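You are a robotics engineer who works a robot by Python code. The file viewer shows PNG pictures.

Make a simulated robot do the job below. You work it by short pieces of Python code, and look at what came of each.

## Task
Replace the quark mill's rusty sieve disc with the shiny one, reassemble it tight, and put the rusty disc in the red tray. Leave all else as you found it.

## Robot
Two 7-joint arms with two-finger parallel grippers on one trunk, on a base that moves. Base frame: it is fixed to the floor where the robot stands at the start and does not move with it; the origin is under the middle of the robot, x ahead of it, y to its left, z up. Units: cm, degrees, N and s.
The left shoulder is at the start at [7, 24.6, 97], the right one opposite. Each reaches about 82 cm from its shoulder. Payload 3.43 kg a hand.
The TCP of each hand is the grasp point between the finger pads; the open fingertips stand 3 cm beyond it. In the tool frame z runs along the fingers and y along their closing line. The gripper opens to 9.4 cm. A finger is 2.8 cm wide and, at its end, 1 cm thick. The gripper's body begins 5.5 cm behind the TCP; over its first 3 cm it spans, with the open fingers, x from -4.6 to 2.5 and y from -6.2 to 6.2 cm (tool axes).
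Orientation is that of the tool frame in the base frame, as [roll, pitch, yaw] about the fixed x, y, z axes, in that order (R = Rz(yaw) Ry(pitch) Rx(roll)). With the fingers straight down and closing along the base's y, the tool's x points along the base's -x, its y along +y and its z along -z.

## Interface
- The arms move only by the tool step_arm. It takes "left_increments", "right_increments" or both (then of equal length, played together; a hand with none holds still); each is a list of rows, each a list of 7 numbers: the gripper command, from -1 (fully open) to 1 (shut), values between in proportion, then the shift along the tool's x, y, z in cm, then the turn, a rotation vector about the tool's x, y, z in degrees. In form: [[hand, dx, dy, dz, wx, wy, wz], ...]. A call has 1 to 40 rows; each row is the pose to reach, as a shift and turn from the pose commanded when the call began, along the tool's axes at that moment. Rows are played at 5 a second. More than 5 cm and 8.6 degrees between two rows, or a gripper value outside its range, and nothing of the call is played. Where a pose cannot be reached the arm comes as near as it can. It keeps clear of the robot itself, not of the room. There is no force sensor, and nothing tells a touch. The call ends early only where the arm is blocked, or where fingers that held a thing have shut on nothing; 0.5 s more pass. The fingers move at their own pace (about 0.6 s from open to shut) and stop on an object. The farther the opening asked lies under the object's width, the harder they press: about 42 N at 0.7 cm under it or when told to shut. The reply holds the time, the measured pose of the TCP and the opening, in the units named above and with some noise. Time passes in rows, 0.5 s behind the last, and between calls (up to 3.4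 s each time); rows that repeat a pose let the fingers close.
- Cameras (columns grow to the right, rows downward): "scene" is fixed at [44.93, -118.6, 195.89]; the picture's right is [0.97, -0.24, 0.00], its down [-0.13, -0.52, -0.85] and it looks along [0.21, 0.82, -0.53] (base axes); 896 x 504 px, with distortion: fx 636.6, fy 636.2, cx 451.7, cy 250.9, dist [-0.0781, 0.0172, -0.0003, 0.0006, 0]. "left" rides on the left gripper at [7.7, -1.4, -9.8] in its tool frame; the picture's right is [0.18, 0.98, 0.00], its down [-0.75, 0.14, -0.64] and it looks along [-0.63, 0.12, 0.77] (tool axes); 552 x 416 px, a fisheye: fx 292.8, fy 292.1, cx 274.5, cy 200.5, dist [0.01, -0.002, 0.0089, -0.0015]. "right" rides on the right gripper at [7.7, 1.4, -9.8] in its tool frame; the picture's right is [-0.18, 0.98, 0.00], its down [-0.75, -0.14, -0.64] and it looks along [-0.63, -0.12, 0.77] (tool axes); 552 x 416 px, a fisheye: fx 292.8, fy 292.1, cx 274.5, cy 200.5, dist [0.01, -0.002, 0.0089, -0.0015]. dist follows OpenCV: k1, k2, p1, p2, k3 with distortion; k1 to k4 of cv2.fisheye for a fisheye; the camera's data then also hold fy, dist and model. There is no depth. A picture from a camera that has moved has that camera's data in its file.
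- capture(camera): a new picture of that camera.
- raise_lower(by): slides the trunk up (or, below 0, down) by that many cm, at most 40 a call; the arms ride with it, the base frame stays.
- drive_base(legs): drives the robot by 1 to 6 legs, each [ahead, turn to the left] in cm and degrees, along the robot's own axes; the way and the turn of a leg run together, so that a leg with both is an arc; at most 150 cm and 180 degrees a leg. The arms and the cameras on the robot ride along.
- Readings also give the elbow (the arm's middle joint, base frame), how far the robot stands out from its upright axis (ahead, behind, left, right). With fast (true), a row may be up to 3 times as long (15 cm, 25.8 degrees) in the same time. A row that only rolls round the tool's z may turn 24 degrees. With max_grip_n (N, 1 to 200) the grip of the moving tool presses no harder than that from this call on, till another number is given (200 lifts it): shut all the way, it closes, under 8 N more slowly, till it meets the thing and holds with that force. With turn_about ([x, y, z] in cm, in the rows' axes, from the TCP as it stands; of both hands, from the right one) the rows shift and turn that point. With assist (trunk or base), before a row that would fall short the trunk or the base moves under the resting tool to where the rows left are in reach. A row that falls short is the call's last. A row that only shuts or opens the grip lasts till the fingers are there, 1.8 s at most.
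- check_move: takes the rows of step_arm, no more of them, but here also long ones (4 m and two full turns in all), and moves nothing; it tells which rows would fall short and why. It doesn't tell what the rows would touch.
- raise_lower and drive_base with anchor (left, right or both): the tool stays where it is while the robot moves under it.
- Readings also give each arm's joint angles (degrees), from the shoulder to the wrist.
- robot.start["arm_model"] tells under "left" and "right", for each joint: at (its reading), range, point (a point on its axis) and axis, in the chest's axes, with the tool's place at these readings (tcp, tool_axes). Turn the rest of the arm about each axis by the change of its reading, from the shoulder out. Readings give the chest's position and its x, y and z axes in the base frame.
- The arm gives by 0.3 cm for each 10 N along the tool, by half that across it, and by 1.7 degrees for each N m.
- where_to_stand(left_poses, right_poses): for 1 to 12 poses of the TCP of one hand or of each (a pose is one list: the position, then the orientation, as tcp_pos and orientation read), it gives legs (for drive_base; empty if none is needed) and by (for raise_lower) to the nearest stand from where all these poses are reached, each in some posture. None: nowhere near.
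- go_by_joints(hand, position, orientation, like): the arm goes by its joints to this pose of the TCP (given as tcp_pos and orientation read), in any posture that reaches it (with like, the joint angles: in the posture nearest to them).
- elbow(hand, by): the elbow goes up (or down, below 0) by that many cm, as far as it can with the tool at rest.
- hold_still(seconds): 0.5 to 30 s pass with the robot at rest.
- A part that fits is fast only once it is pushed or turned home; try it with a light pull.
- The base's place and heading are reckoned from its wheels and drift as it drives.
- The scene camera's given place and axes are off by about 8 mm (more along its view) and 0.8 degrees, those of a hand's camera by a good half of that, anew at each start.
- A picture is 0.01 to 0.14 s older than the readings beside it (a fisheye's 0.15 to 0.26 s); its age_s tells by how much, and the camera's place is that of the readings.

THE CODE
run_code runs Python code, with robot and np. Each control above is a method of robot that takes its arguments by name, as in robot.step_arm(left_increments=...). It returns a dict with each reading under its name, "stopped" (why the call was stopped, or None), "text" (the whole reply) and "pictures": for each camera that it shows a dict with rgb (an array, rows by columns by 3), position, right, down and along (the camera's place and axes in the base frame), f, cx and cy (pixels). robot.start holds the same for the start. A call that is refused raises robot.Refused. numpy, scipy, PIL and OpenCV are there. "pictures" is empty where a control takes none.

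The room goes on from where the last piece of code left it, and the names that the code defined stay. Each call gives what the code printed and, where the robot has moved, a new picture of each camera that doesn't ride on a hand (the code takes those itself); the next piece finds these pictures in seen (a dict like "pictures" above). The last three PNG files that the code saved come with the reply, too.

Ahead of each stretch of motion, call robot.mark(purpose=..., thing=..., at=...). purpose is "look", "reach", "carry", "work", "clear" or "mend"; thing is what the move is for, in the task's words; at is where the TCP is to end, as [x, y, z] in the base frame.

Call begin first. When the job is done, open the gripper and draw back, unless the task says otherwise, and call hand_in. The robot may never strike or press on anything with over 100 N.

Request:
begin()

```text
The code runs in /workdir/runs/start0.
time_s: 0.0
left_tcp_pos: [34.58, 45.68, 114.09]
left_orientation: [180.0, 0.2, 179.9]
left_finger_gap: 9.41
left_joint angles: [169.6, -12.7, -55.1, 84.8, 58.7, -123.1, -9.3]
left_elbow: [14.16, 20.83, 124.94]
right_tcp_pos: [41.68, 7.69, 111.98]
right_orientation: [180.0, 0.1, -180.0]
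right_finger_gap: 9.39
right_joint angles: [133.7, -4.7, 91.4, 53.9, 70.1, 146.1, -171.7]
right_elbow: [27.57, -19.3, 117.05]
trunk travel left (down, up): [-55.0, 29.0]
robot x, y, heading: [-0.22, 0.0, -0.1]
stands out: [46.9, 27.2, 52.0, 30.9]
chest position: [0.01, -0.01, 97.02]
chest axes: [[1.0, 0.0, -0.0001], [0.0, 1.0, -0.0001], [0.0001, 0.0001, 1.0]]
at 0 s; pictures: scene
```

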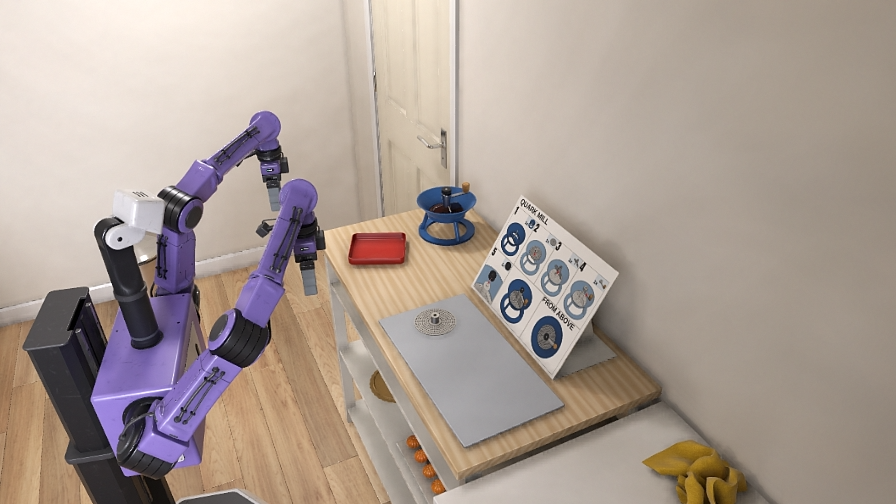

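```python
import cv2, json
from PIL import Image
print({k:v for k,v in robot.start.items() if k not in ('pictures','text')})
s=robot.capture(camera='scene')
p=s['pictures']['scene']
print({k:v for k,v in p.items() if k!='rgb'})
im=Image.fromarray(p['rgb'])
im.crop((320,160,680,460)).resize((1440,1200),Image.LANCZOS).save('a.png')
for c in ('left','right'):
    r=robot.capture(camera=c)
    q=r['pictures'][c]
    print({k:v for k,v in q.items() if k!='rgb'})
    Image.fromarray(q['rgb']).resize((1104,832),Image.LANCZOS).save(c+'.png')
```

```text
{'stopped': None, 'time_s': 0.0, 'left_tcp_pos': [34.58, 45.68, 114.09], 'left_orientation': [180.0, 0.2, 179.9], 'left_finger_gap': 9.41, 'left_joint angles': [169.6, -12.7, -55.1, 84.8, 58.7, -123.1, -9.3], 'left_elbow': [14.16, 20.83, 124.94], 'right_tcp_pos': [41.68, 7.69, 111.98], 'right_orientation': [180.0, 0.1, -180.0], 'right_finger_gap': 9.39, 'right_joint angles': [133.7, -4.7, 91.4, 53.9, 70.1, 146.1, -171.7], 'right_elbow': [27.57, -19.3, 117.05], 'trunk travel left (down, up)': [-55.0, 29.0], 'robot x, y, heading': [-0.22, 0.0, -0.1], 'stands out': [46.9, 27.2, 52.0, 30.9], 'chest position': [0.01, -0.01, 97.02], 'chest axes': [[1.0, 0.0, -0.0001], [0.0, 1.0, -0.0001], [0.0001, 0.0001, 1.0]], 'arm_model': {'left': {'at': [169.6, -12.67, -55.09, 84.78, 58.68, -123.05, -9.28], 'range': [[-66.0, 170.0], [-23.0, 147.0], [-147.0, 147.0], [2.0, 144.0], [-164.0, 164.0], [-164.0, 164.0], [-172.0, 172.0]], 'point': [[6.99, 17.69, 0.01], [6.99, 24.61, 0.01], [8.52, 22.71, 8.35], [13.85, 20.63, 28.01], [20.73, 28.08, 32.55], [34.58, 45.75, 36.2], [34.59, 45.76, 30.7]], 'axis': [[0.0, -1.0, -0.0001], [-0.9836, 0.0, 0.1804], [-0.176, 0.2194, -0.9596], [-0.7839, 0.5584, 0.2715], [-0.6089, -0.7768, -0.1607], [0.1379, -0.8553, 0.4994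], [-0.0017, -0.0012, 1.0]], 'slides': [False, False, False, False, False, False, False], 'tcp': [34.61, 45.77, 17.2], 'tool_axes': [[-1.0, 0.001, -0.0017], [0.001, 1.0, 0.0012], [0.0017, 0.0012, -1.0]]}, 'right': {'at': [133.71, -4.72, 91.35, 53.93, 70.08, 146.15, -171.7], 'range': [[-66.0, 170.0], [-23.0, 147.0], [-147.0, 147.0], [2.0, 144.0], [-164.0, 164.0], [-164.0, 164.0], [-172.0, 172.0]], 'point': [[6.99, -17.72, 0.01], [6.99, -24.64, 0.0], [13.25, -23.93, 5.99], [27.62, -19.31, 19.83], [33.36, -11.71, 25.55], [41.62, 7.7, 34.04], [41.62, 7.71, 28.54]], 'axis': [[0.0, -1.0, -0.0001], [0.6911, 0.0001, -0.7227], [0.7203, 0.0821, 0.6888], [-0.6895, -0.0236, 0.7239], [0.3629, 0.8537, 0.3735], [-0.1253, 0.8575, -0.499], [-0.0004, 0.0013, -1.0]], 'slides': [False, False, False, False, False, False, False], 'tcp': [41.61, 7.73, 15.04], 'tool_axes': [[-1.0, -0.0001, 0.0004], [-0.0001, 1.0, 0.0013], [-0.0004, 0.0013, -1.0]]}}}
{'position': array([  44.93, -118.6 ,  195.89]), 'right': array([ 0.9696, -0.2447,  0.    ]), 'down': array([-0.1307, -0.5178, -0.8455]), 'along': array([ 0.2069,  0.8198, -0.534 ]), 'f': 636.6, 'cx': 451.7, 'cy': 250.9, 'fy': 636.2, 'dist': array([-0.0781,  0.0172, -0.0003,  0.0006,  0.    ]), 'model': 'radial', 'age_s': 0.047}
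{'position': array([ 26.98,  44.21, 123.69]), 'right': array([-0.1826,  0.9832,  0.0013]), 'down': array([0.7525, 0.1389, 0.6437]), 'along': array([ 0.6328,  0.1185, -0.7653]), 'f': 292.8, 'cx': 274.5, 'cy': 200.5, 'fy': 292.1, 'dist': array([ 0.01  , -0.002 ,  0.0089, -0.0015]), 'model': 'fisheye', 'age_s': 0.174}
{'position': array([ 33.86,   9.27, 121.8 ]), 'right': array([0.185 , 0.9827, 0.0024]), 'down': array([ 0.7536, -0.1435,  0.6415]), 'along': array([ 0.6308, -0.1168, -0.7671]), 'f': 292.8, 'cx': 274.5, 'cy': 200.5, 'fy': 292.1, 'dist': array([ 0.01  , -0.002 ,  0.0089, -0.0015]), 'model': 'fisheye', 'age_s': 0.194}
at 0 s; pictures: a.png, left.png, right.png
```

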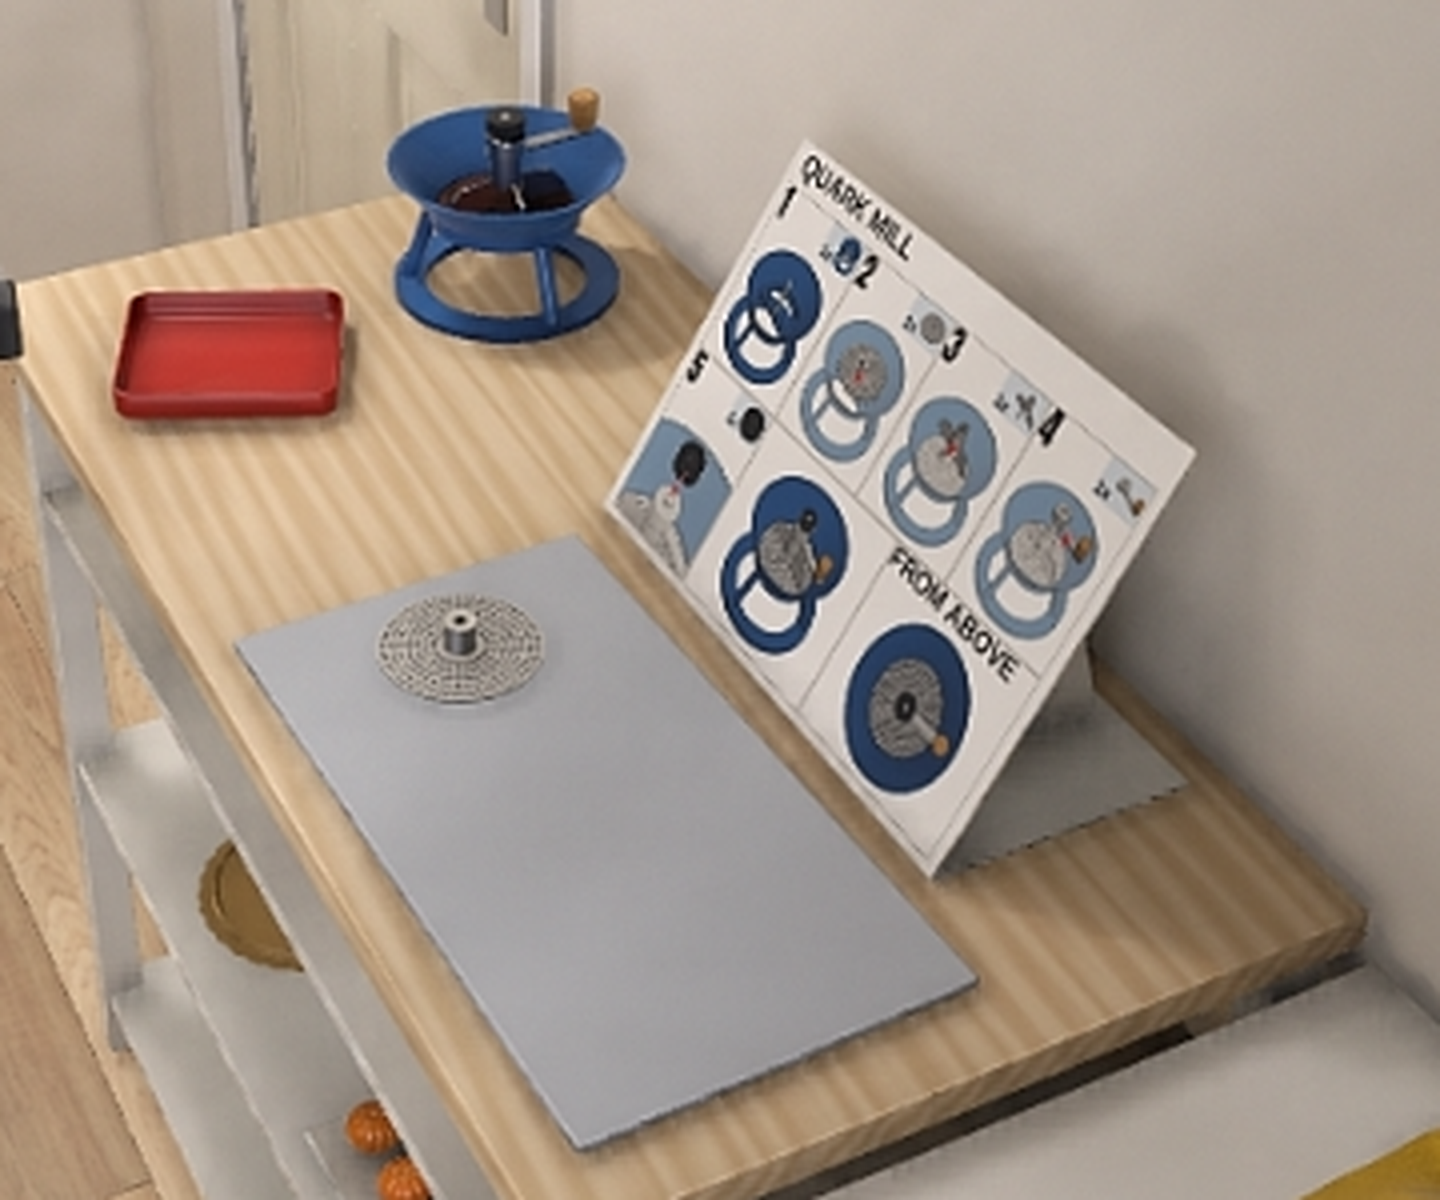

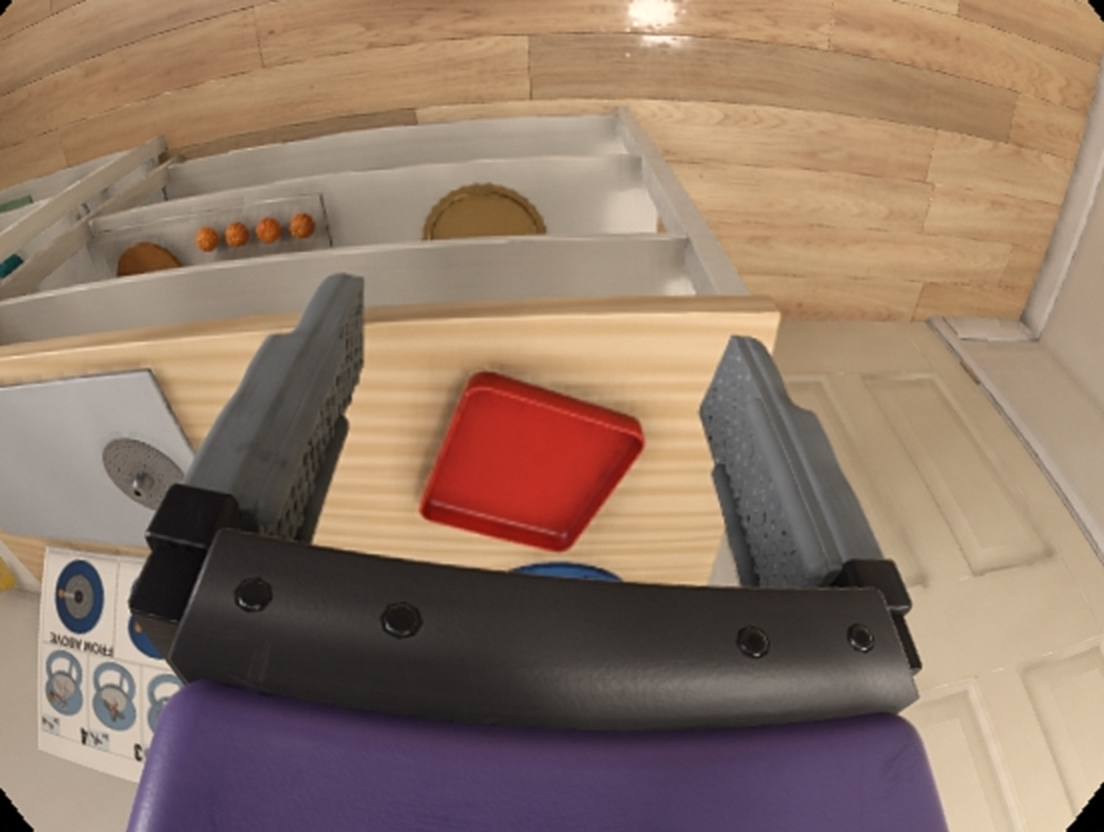

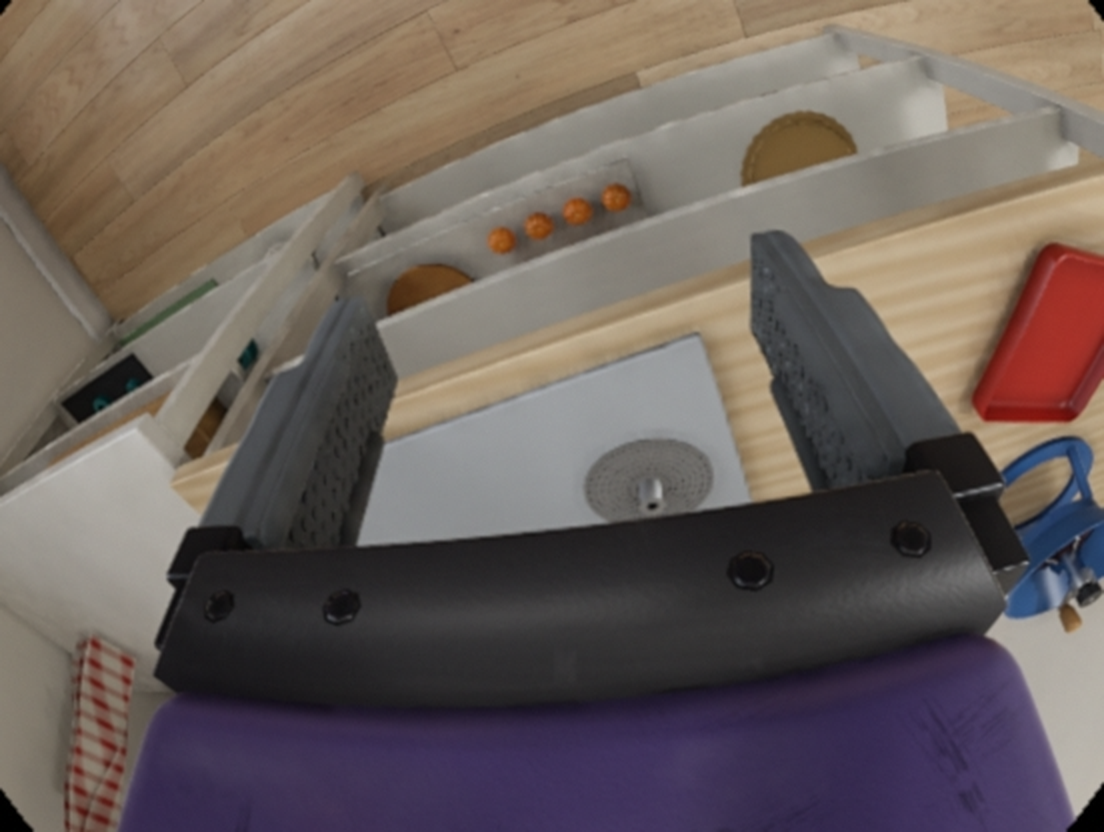

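```python
from scipy.spatial.transform import Rotation as Rot
def avg(cam,n=8):
    acc=[];p=None
    for i in range(n):
        r=robot.capture(camera=cam);p=r['pictures'][cam];acc.append(p['rgb'].astype(float))
    q=dict(p);q['rgb']=np.clip(np.mean(acc,0),0,255).astype(np.uint8);q['r']={k:v for k,v in r.items() if k not in('pictures','text')}
    return q
def Kof(p): return np.array([[p['f'],0,p['cx']],[0,p['fy'],p['cy']],[0,0,1.]])
def Rof(p):
    R=np.array([p['right'],p['down'],p['along']],float).T
    u,s,vt=np.linalg.svd(R);return u@vt
def ray(p,uv):
    uv=np.array(uv,float).reshape(-1,1,2)
    if p['model']=='fisheye': n=cv2.fisheye.undistortPoints(uv,Kof(p),np.array(p['dist'],float))
    else: n=cv2.undistortPoints(uv,Kof(p),np.array(p['dist'],float))
    n=n.reshape(-1,2);d=np.c_[n,np.ones(len(n))]@Rof(p).T
    d/=np.linalg.norm(d,axis=1)[:,None]
    return d if len(d)>1 else d[0]
def proj(p,X):
    X=np.array(X,float).reshape(-1,3);c=(X-p['position'])@Rof(p)
    if p['model']=='fisheye':
        r=np.hypot(c[:,0],c[:,1]);th=np.arctan2(r,c[:,2]);k=p['dist']
        td=th*(1+k[0]*th**2+k[1]*th**4+k[2]*th**6+k[3]*th**8)
        uv=np.c_[p['f']*td*c[:,0]/r+p['cx'],p['fy']*td*c[:,1]/r+p['cy']]
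    else:
        uv=cv2.projectPoints(c.reshape(-1,1,3),np.zeros(3),np.zeros(3),Kof(p),np.array(p['dist'],float))[0].reshape(-1,2)
    return uv if len(uv)>1 else uv[0]
def onz(p,uv,z):
    d=np.atleast_2d(ray(p,uv));o=np.array(p['position'],float);X=o+d*((z-o[2])/d[:,2])[:,None]
    return X if len(X)>1 else X[0]
def tri(*obs):
    A=np.zeros((3,3));b=np.zeros(3)
    for p,uv in obs:
        d=ray(p,uv);M=np.eye(3)-np.outer(d,d);A+=M;b+=M@p['position']
    X=np.linalg.solve(A,b)
    return X,[round(float(np.linalg.norm(np.cross(X-p['position'],ray(p,uv)))),2) for p,uv in obs]
def crop(p,box,k,name,grid=True):
    from PIL import ImageDraw
    im=Image.fromarray(p['rgb']).crop(box);im=im.resize((im.width*k,im.height*k),Image.BICUBIC)
    if grid:
        d=ImageDraw.Draw(im);st=10 if k>=6 else (20 if k>=3 else 50)
        for x in range((box[0]//st+1)*st,box[2],st):
            X=(x-box[0]+.5)*k;d.line([X,0,X,8],fill=(255,255,0));d.text((X-8,10),str(x),fill=(0,255,0))
        for y in range((box[1]//st+1)*st,box[3],st):
            Y=(y-box[1]+.5)*k;d.line([0,Y,8,Y],fill=(255,255,0));d.text((10,Y-5),str(y),fill=(0,255,0))
    im.save(name);return im
np.set_printoptions(precision=2,suppress=True)
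S0=avg('scene',16);L0=avg('left',6);R0=avg('right',6)
src=np.float32([[805,140],[1197,452],[933,878],[605,508]])/4+np.float32([320,160])-0.5
H=cv2.getPerspectiveTransform(src,np.float32([[0,0],[1400,0],[1400,1000],[0,1000]]))
Image.fromarray(cv2.warpPerspective(S0['rgb'],H,(1400,1000),flags=cv2.INTER_LANCZOS4)).save('a.png')
crop(S0,(405,170,490,255),12,'b.png')
crop(R0,(480,200,552,330),8,'c.png')
```

```text
at 0 s; pictures: a.png, b.png, c.png
```

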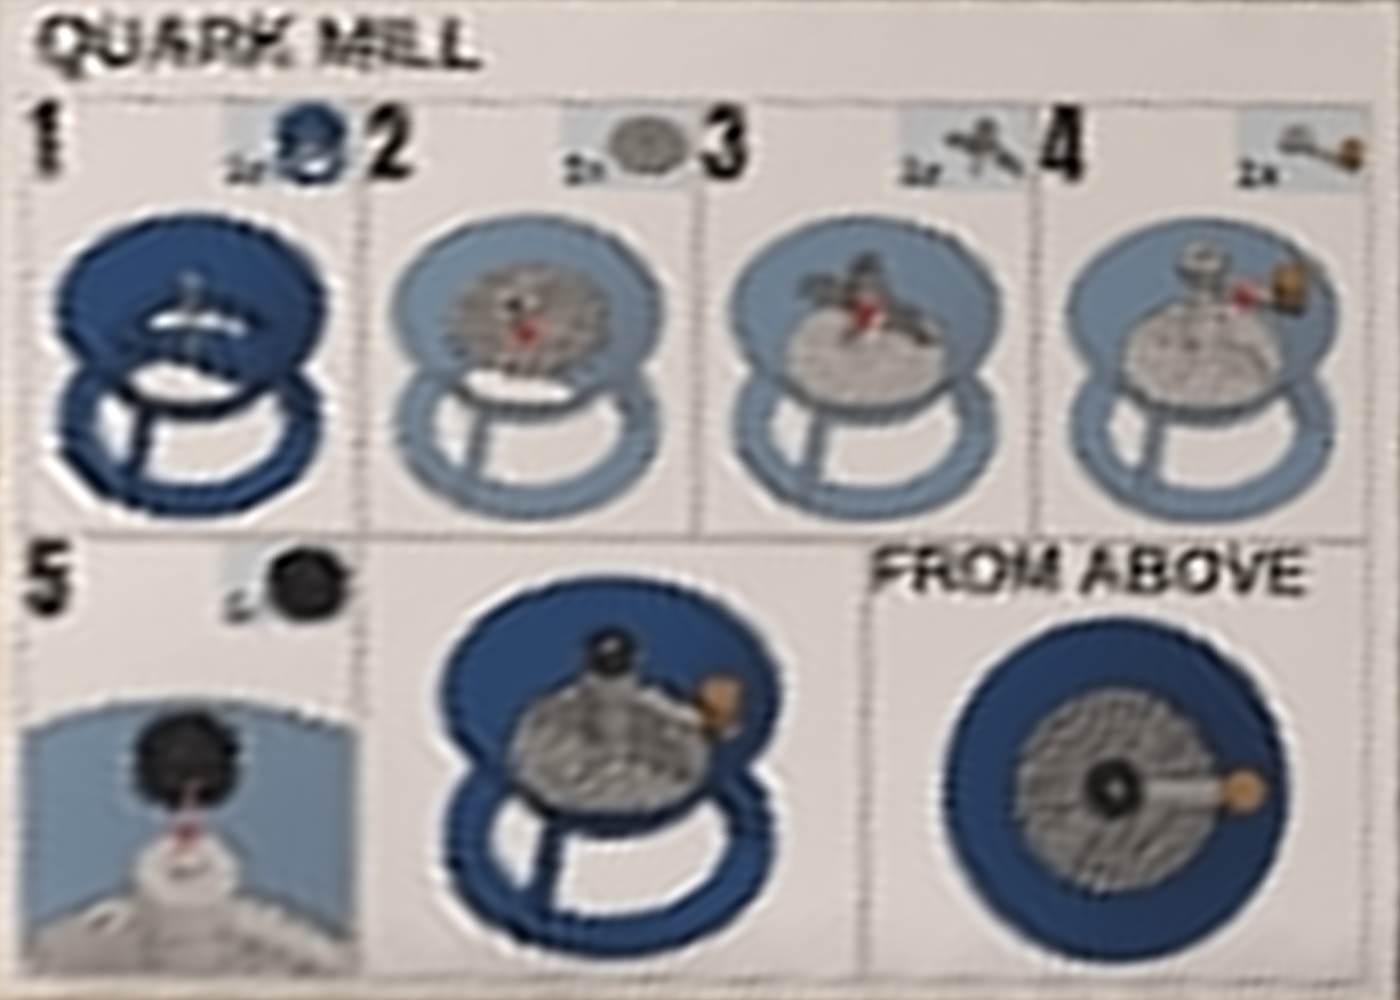

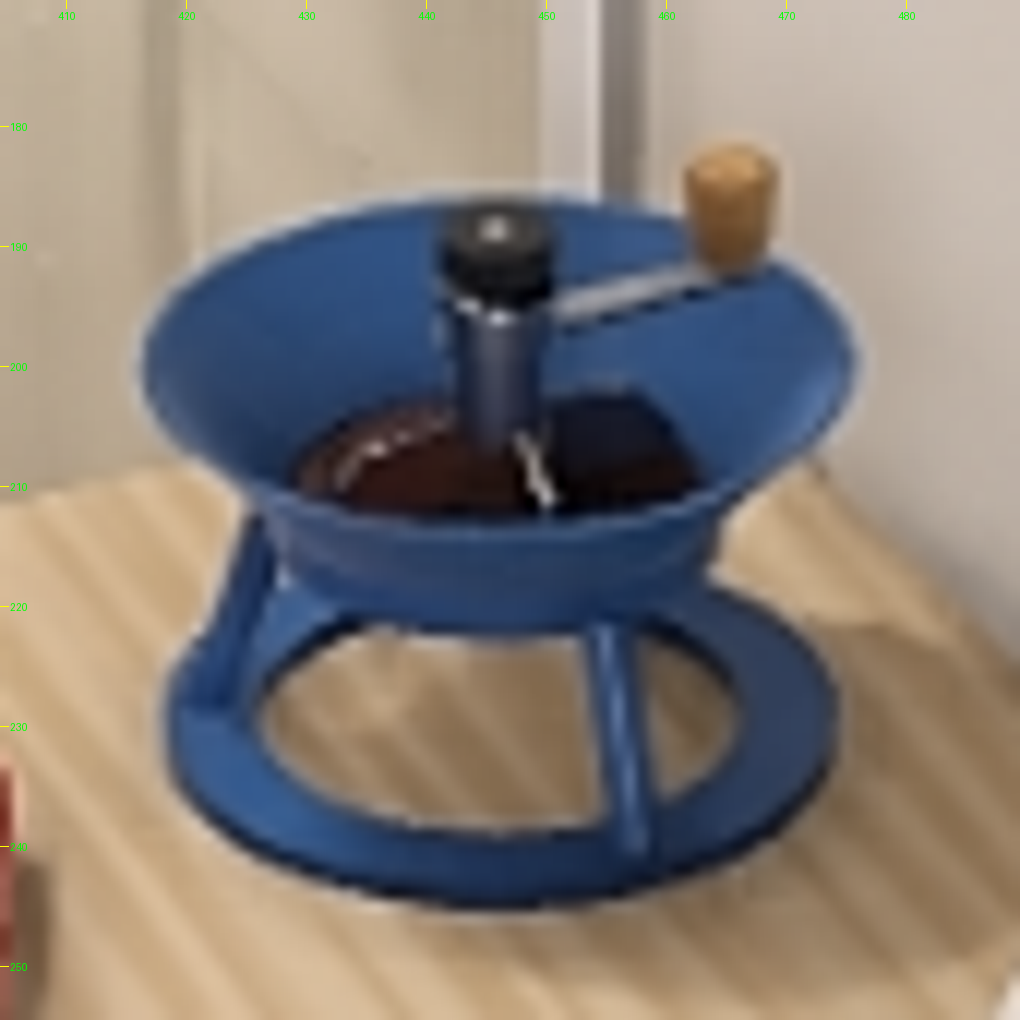

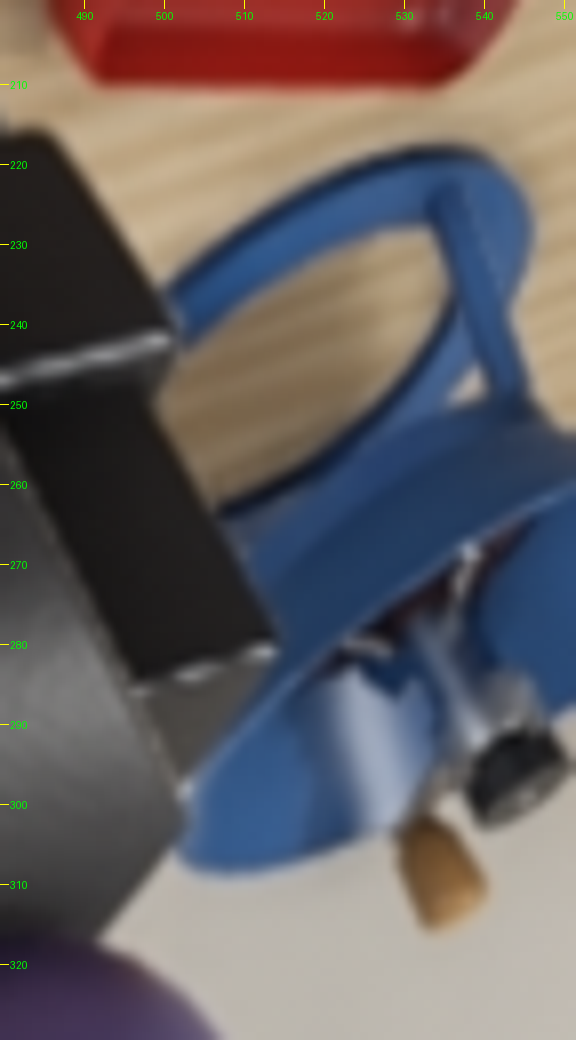

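```python
crop(S0,(370,285,480,355),10,'a.png')
crop(R0,(270,150,400,270),8,'b.png')
crop(L0,(0,170,120,290),8,'c.png')
print('nut top',tri((S0,(445.7,188.6)),(R0,(545.3,299))))
print('knob top',tri((S0,(465.3,183.5)),(R0,(536.7,312.5))))
print('mat corner',tri((S0,(378.2,320.5)),(R0,(348.7,166.5)),(L0,(74.3,184.3))))
print('disc hub top',tri((S0,(434.4,314.7)),(R0,(326,252.5)),(L0,(69,246.5))))
```

```text
nut top (array([ 88.01,  59.42, 103.27]), [0.55, 0.55])
knob top (array([ 95.03,  61.22, 103.34]), [0.58, 0.58])
mat corner (array([57.8 , 15.38, 89.29]), [0.85, 1.01, 0.32])
disc hub top (array([72.37, 10.83, 91.86]), [0.75, 1.03, 0.45])
at 0 s; pictures: a.png, b.png, c.png
```

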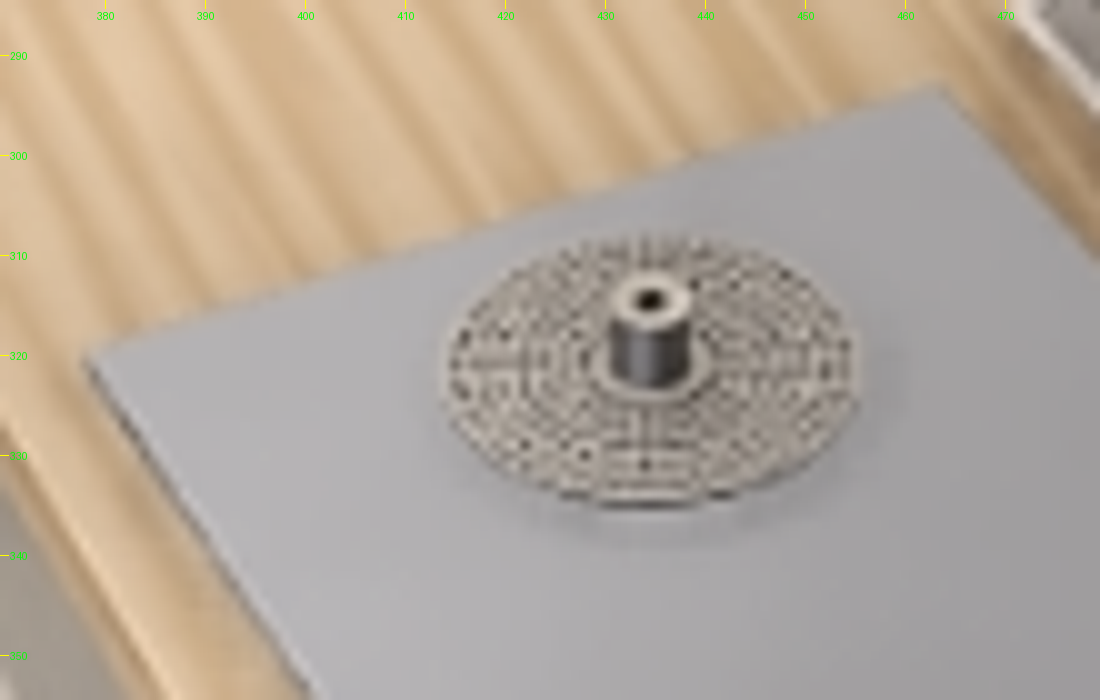

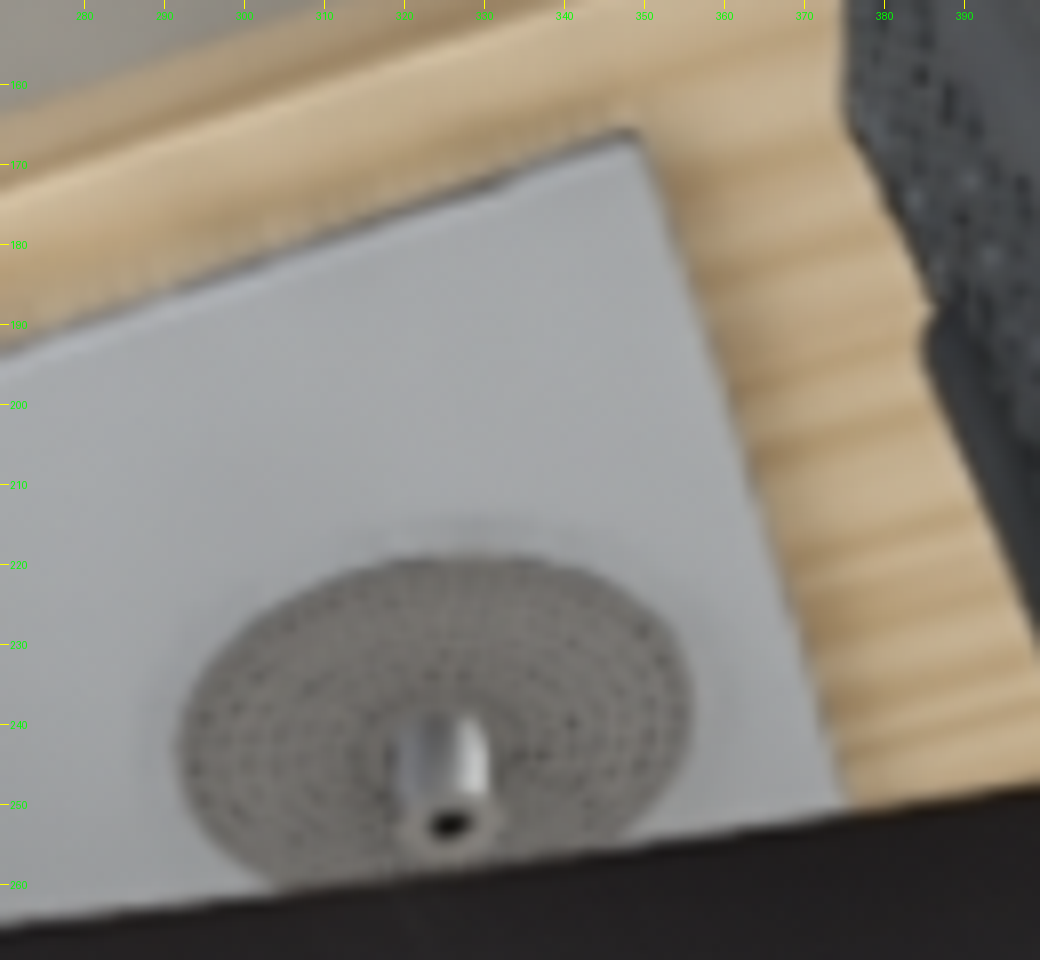

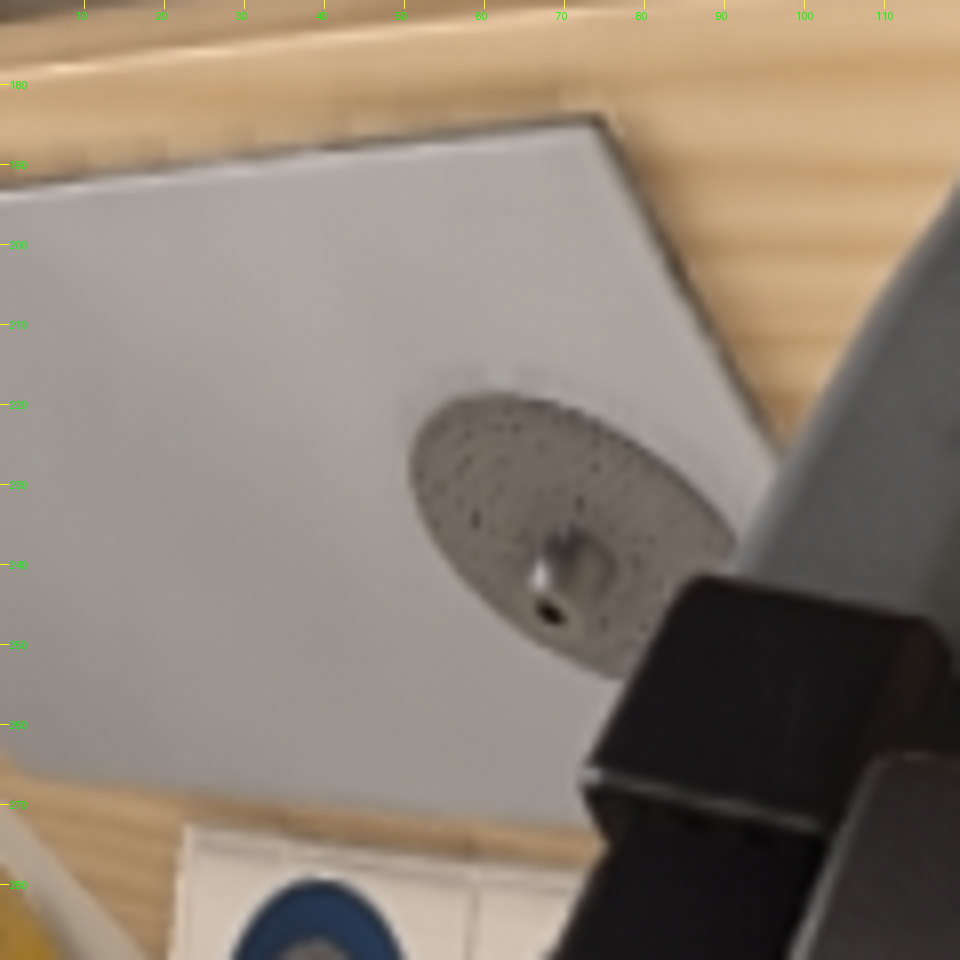

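```python
zt=88.8
for n,uv in dict(tabFL=(324,231),tabFR=(459,478),tabBR=(661,388),tabBL=(468,205),matFL=(378.2,320.5),matBL=(463,293),matFR=(464.5,446),matBR=(564.5,404.5),cardBL=(471,287),cardBR=(553,379)).items():
    print(n,onz(S0,uv,zt))
for n,uv in dict(t1=(352,232),t2=(406,232),t3=(404,258),t4=(348,258)).items(): print(n,onz(S0,uv,zt+2))
print('L tab corner',onz(L0,(389,156),zt),onz(L0,(200,161),zt),onz(L0,(5,178),zt))
print('L tray',onz(L0,[(238,194),(322,218),(283,276),(210,257)],zt+2))
for z in (15,25,35): print(z,onz(S0,[(185,497),(240,489),(265,503)],z))
print('floor wall',onz(S0,[(0,325),(250,265),(100,300)],0))
print('leg',onz(S0,[(350,422)],0),onz(L0,(310,54),0))
crop(S0,(0,280,400,504),3,'a.png')
r=robot.where_to_stand(left_poses=[[88,59,104,180,0,180],[88,59,115,180,0,180],[88,59,97,180,0,180],[72,11,92,180,0,180]])
print(r['text'])
r=robot.where_to_stand(left_poses=[[88,59,104,180,0,180]])
print(r['text'])
r=robot.where_to_stand(right_poses=[[88,59,104,180,0,180],[88,59,115,180,0,180],[88,59,97,180,0,180],[72,11,92,180,0,180]])
print(r['text'])
```

```text
tabFL [48.26 68.22 88.8 ]
tabFR [ 66.75 -38.15  88.8 ]
tabBR [119.59 -25.36  88.8 ]
tabBL [99.53 74.05 88.8 ]
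matFL [58.66 16.62 88.8 ]
matBL [84.04 23.19 88.8 ]
matFR [ 69.99 -30.42  88.8 ]
matBR [ 95.33 -24.45  88.8 ]
cardBL [87.04 25.47 88.8 ]
cardBR [ 95.88 -15.96  88.8 ]
t1 [57.03 61.82 90.8 ]
t2 [74.08 57.5  90.8 ]
t3 [70.6  42.36 90.8 ]
t4 [54.04 46.53 90.8 ]
L tab corner [44.46 64.45 88.8 ] [50.48 37.77 88.8 ] [59.81 -4.4  88.8 ]
L tray [[53.92 43.88 90.8 ]
 [56.35 57.25 90.8 ]
 [72.64 54.4  90.8 ]
 [69.49 40.25 90.8 ]]
15 [[-9.57 31.04 15.  ]
 [ 8.59 30.24 15.  ]
 [16.83 22.64 15.  ]]
25 [[-6.56 22.77 25.  ]
 [10.6  22.02 25.  ]
 [18.39 14.84 25.  ]]
35 [[-3.54 14.49 35.  ]
 [12.61 13.79 35.  ]
 [19.94  7.03 35.  ]]
floor wall [[-116.75  169.93    0.  ]
 [   7.43  195.43    0.  ]
 [ -70.05  180.43    0.  ]]
leg [48.85 65.89 -0.  ] [48.52 63.31  0.  ]
legs: [[0.0, 53.1], [37.5, 0.0], [0.0, -83.1]]
by: 20.0
legs: [[0.0, 53.1], [37.5, 0.0], [0.0, -83.1]]
by: 20.0
legs: [[0.0, 59.0], [43.73, 0.0], [0.0, 1.0]]
by: 20.0
at 0 s; pictures: scene, a.png
```

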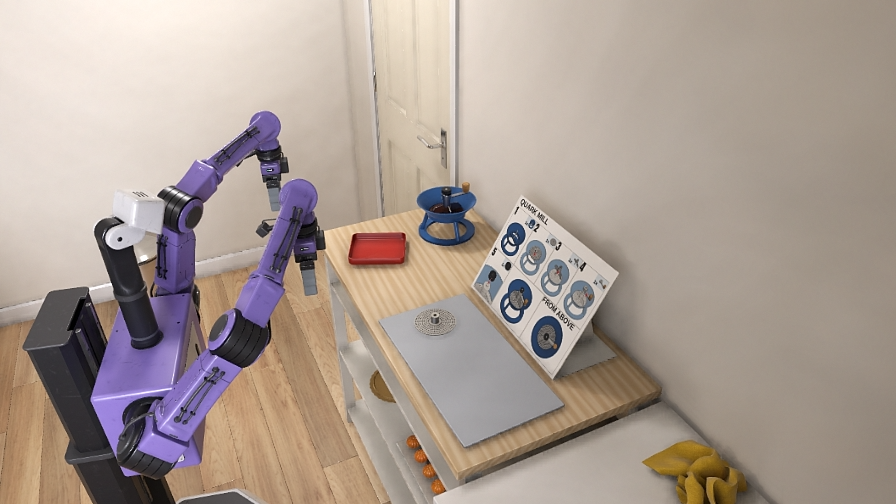

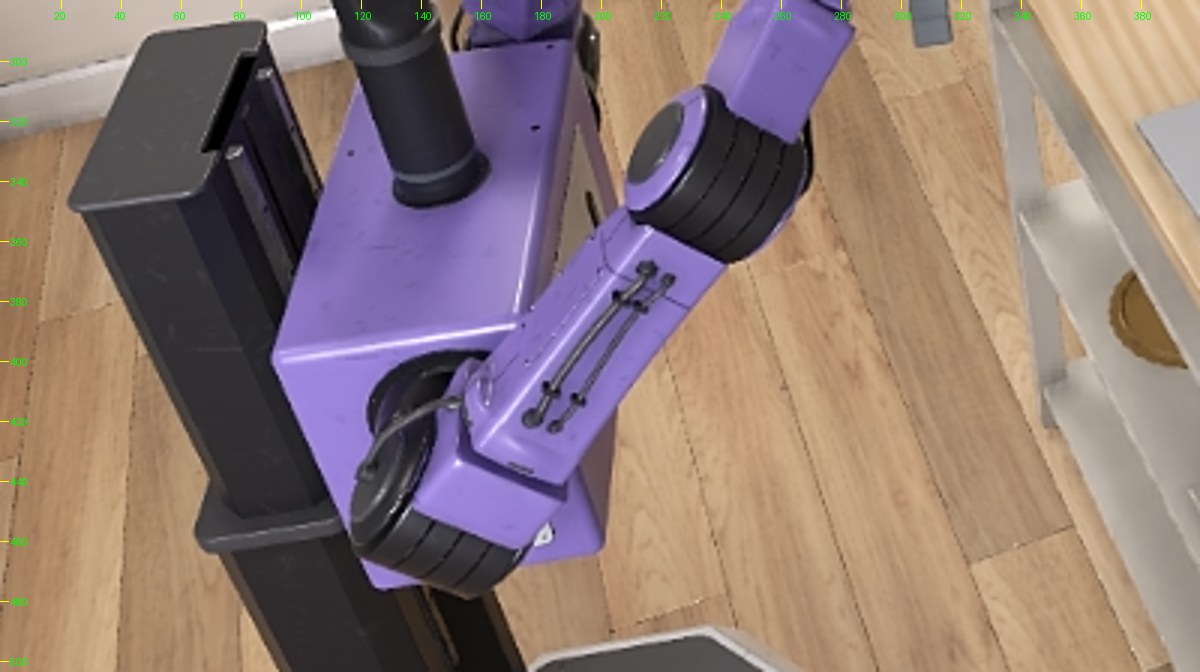

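```python
crop(S0,(250,165,420,305),7,'a.png')
crop(L0,(190,130,410,300),5,'b.png')
crop(S0,(440,340,680,504),5,'c.png')
```

```text
at 0 s; pictures: a.png, b.png, c.png
```

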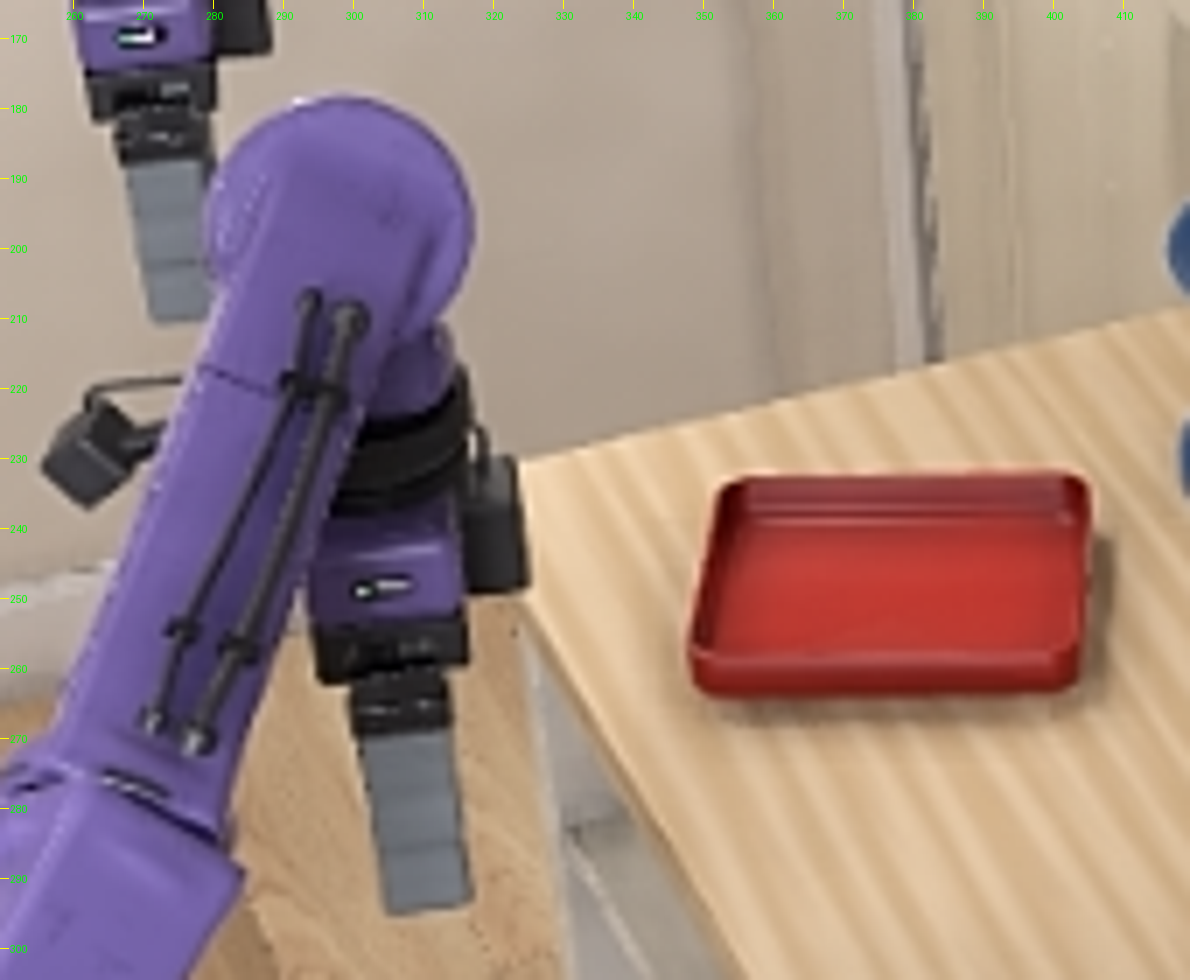

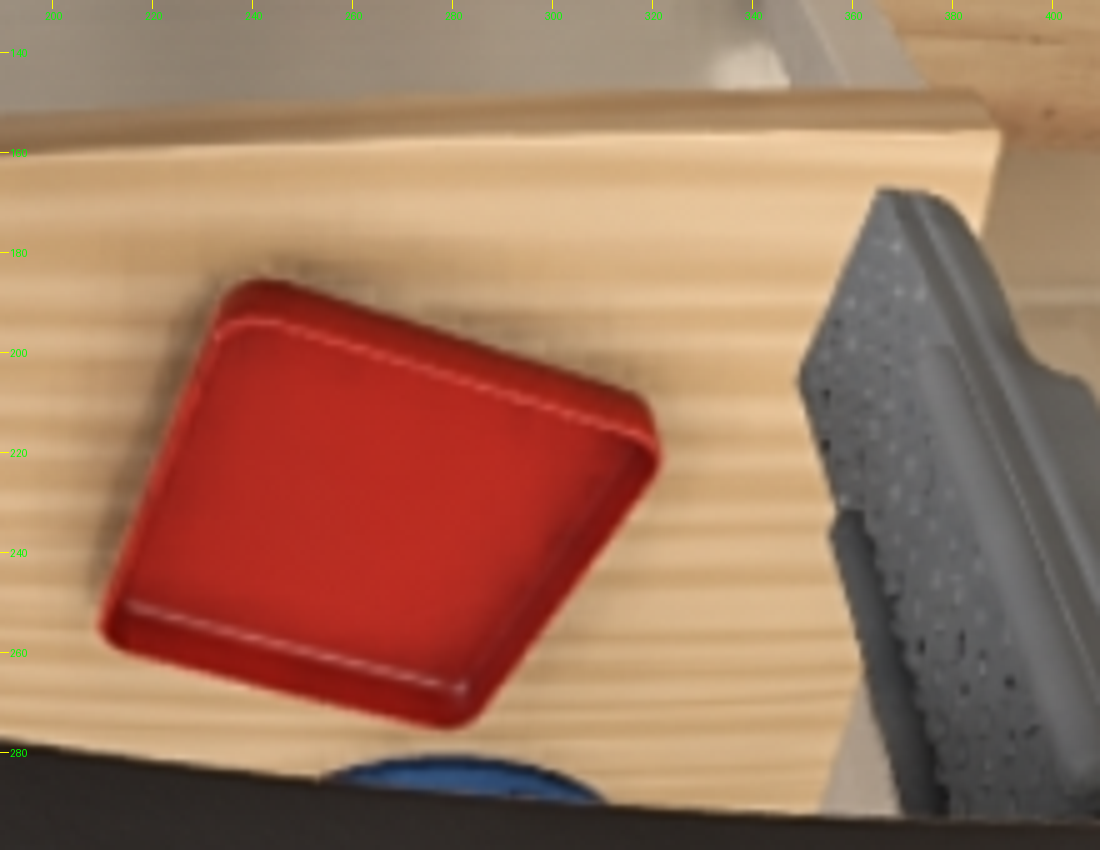

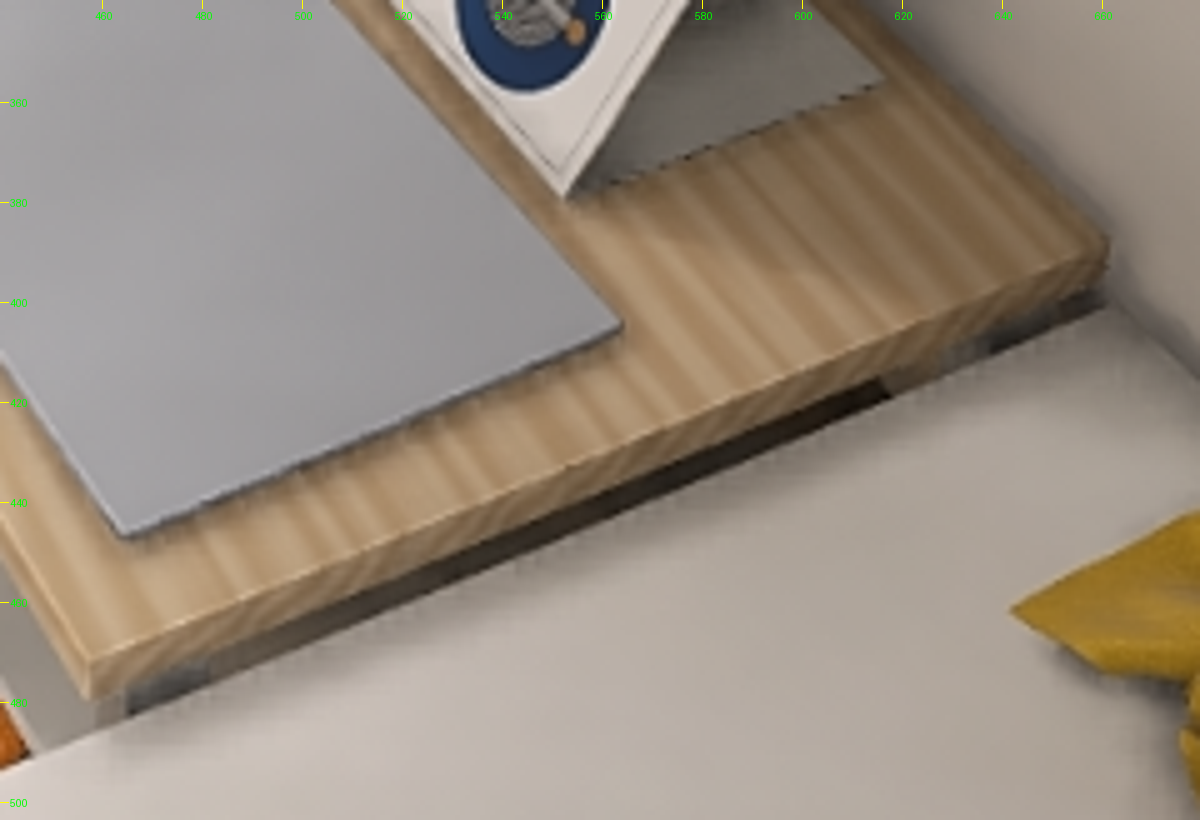

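```python
from scipy.optimize import least_squares
print(proj(S0,[(41.68,1.99,108.98),(33.18,39.98,111.09)]))
def toolT(r,h): return Rot.from_euler('xyz',r[h+'_orientation'],degrees=True).as_matrix(),np.array(r[h+'_tcp_pos'],float)
for P,h in ((L0,'left'),(R0,'right')):
    R,t=toolT(P['r'],h)
    print(h,proj(P,np.array([[1.4,4.7,3],[-1.4,4.7,3],[1.4,-4.7,3],[-1.4,-4.7,3]])@R.T+t))
    print(R.T@(P['position']-t)); print(np.round(R.T@Rof(P),4).tolist())
crop(L0,(120,125,220,230),9,'a.png')
crop(R0,(130,100,430,230),5,'b.png')
print(robot.start['text'])
```

```text
[[308.61 301.11]
 [268.15 218.44]]
Traceback (most recent call last):
  File "code6", line 5, in <module>
    R,t=toolT(P['r'],h)
        ~~~~~^^^^^^^^^^
  File "code6", line 3, in toolT
    def toolT(r,h): return Rot.from_euler('xyz',r[h+'_orientation'],degrees=True).as_matrix(),np.array(r[h+'_tcp_pos'],float)
                                                ~^^^^^^^^^^^^^^^^^^
KeyError: 'left_orientation'
at 0 s; pictures: none, as the robot has not moved
```

```python
print(L0['r'])
last=robot.start
for P,h in ((L0,'left'),(R0,'right')):
    R,t=toolT(last,h)
    print(h,proj(P,np.array([[1.4,4.7,3],[-1.4,4.7,3],[1.4,-4.7,3],[-1.4,-4.7,3]])@R.T+t))
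    print(R.T@(P['position']-t)); print(np.round(R.T@Rof(P),4).tolist())
crop(L0,(120,125,220,230),9,'a.png')
crop(R0,(130,100,430,230),5,'b.png')
for i in range(5):
    q=robot.capture(camera='left');p=q['pictures']['left'];print(p['position'],p['along'].tolist())
print(q['text'])
```

```text
{'stopped': None, 'taken': ''}
left [[370.59 150.26]
 [352.78 192.26]
 [183.97 119.11]
 [183.16 166.93]]
[ 7.56 -1.48 -9.63]
[[0.1843, -0.7545, -0.6299], [0.9829, 0.1402, 0.1196], [-0.0019, -0.6411, 0.7674]]
right [[361.17 122.07]
 [362.31 168.76]
 [178.48 153.07]
 [196.04 194.07]]
[ 7.8   1.58 -9.83]
[[-0.185, -0.7547, -0.6294], [0.9827, -0.1435, -0.1168], [-0.0021, -0.6402, 0.7682]]
[ 26.98  44.21 123.69] [0.6328, 0.1185, -0.7653]
[ 26.98  44.21 123.69] [0.6328, 0.1185, -0.7653]
[ 26.98  44.21 123.69] [0.6328, 0.1185, -0.7653]
[ 26.98  44.21 123.69] [0.6328, 0.1185, -0.7653]
[ 26.98  44.21 123.69] [0.6328, 0.1185, -0.7653]
taken
at 0 s; pictures: a.png, b.png
```

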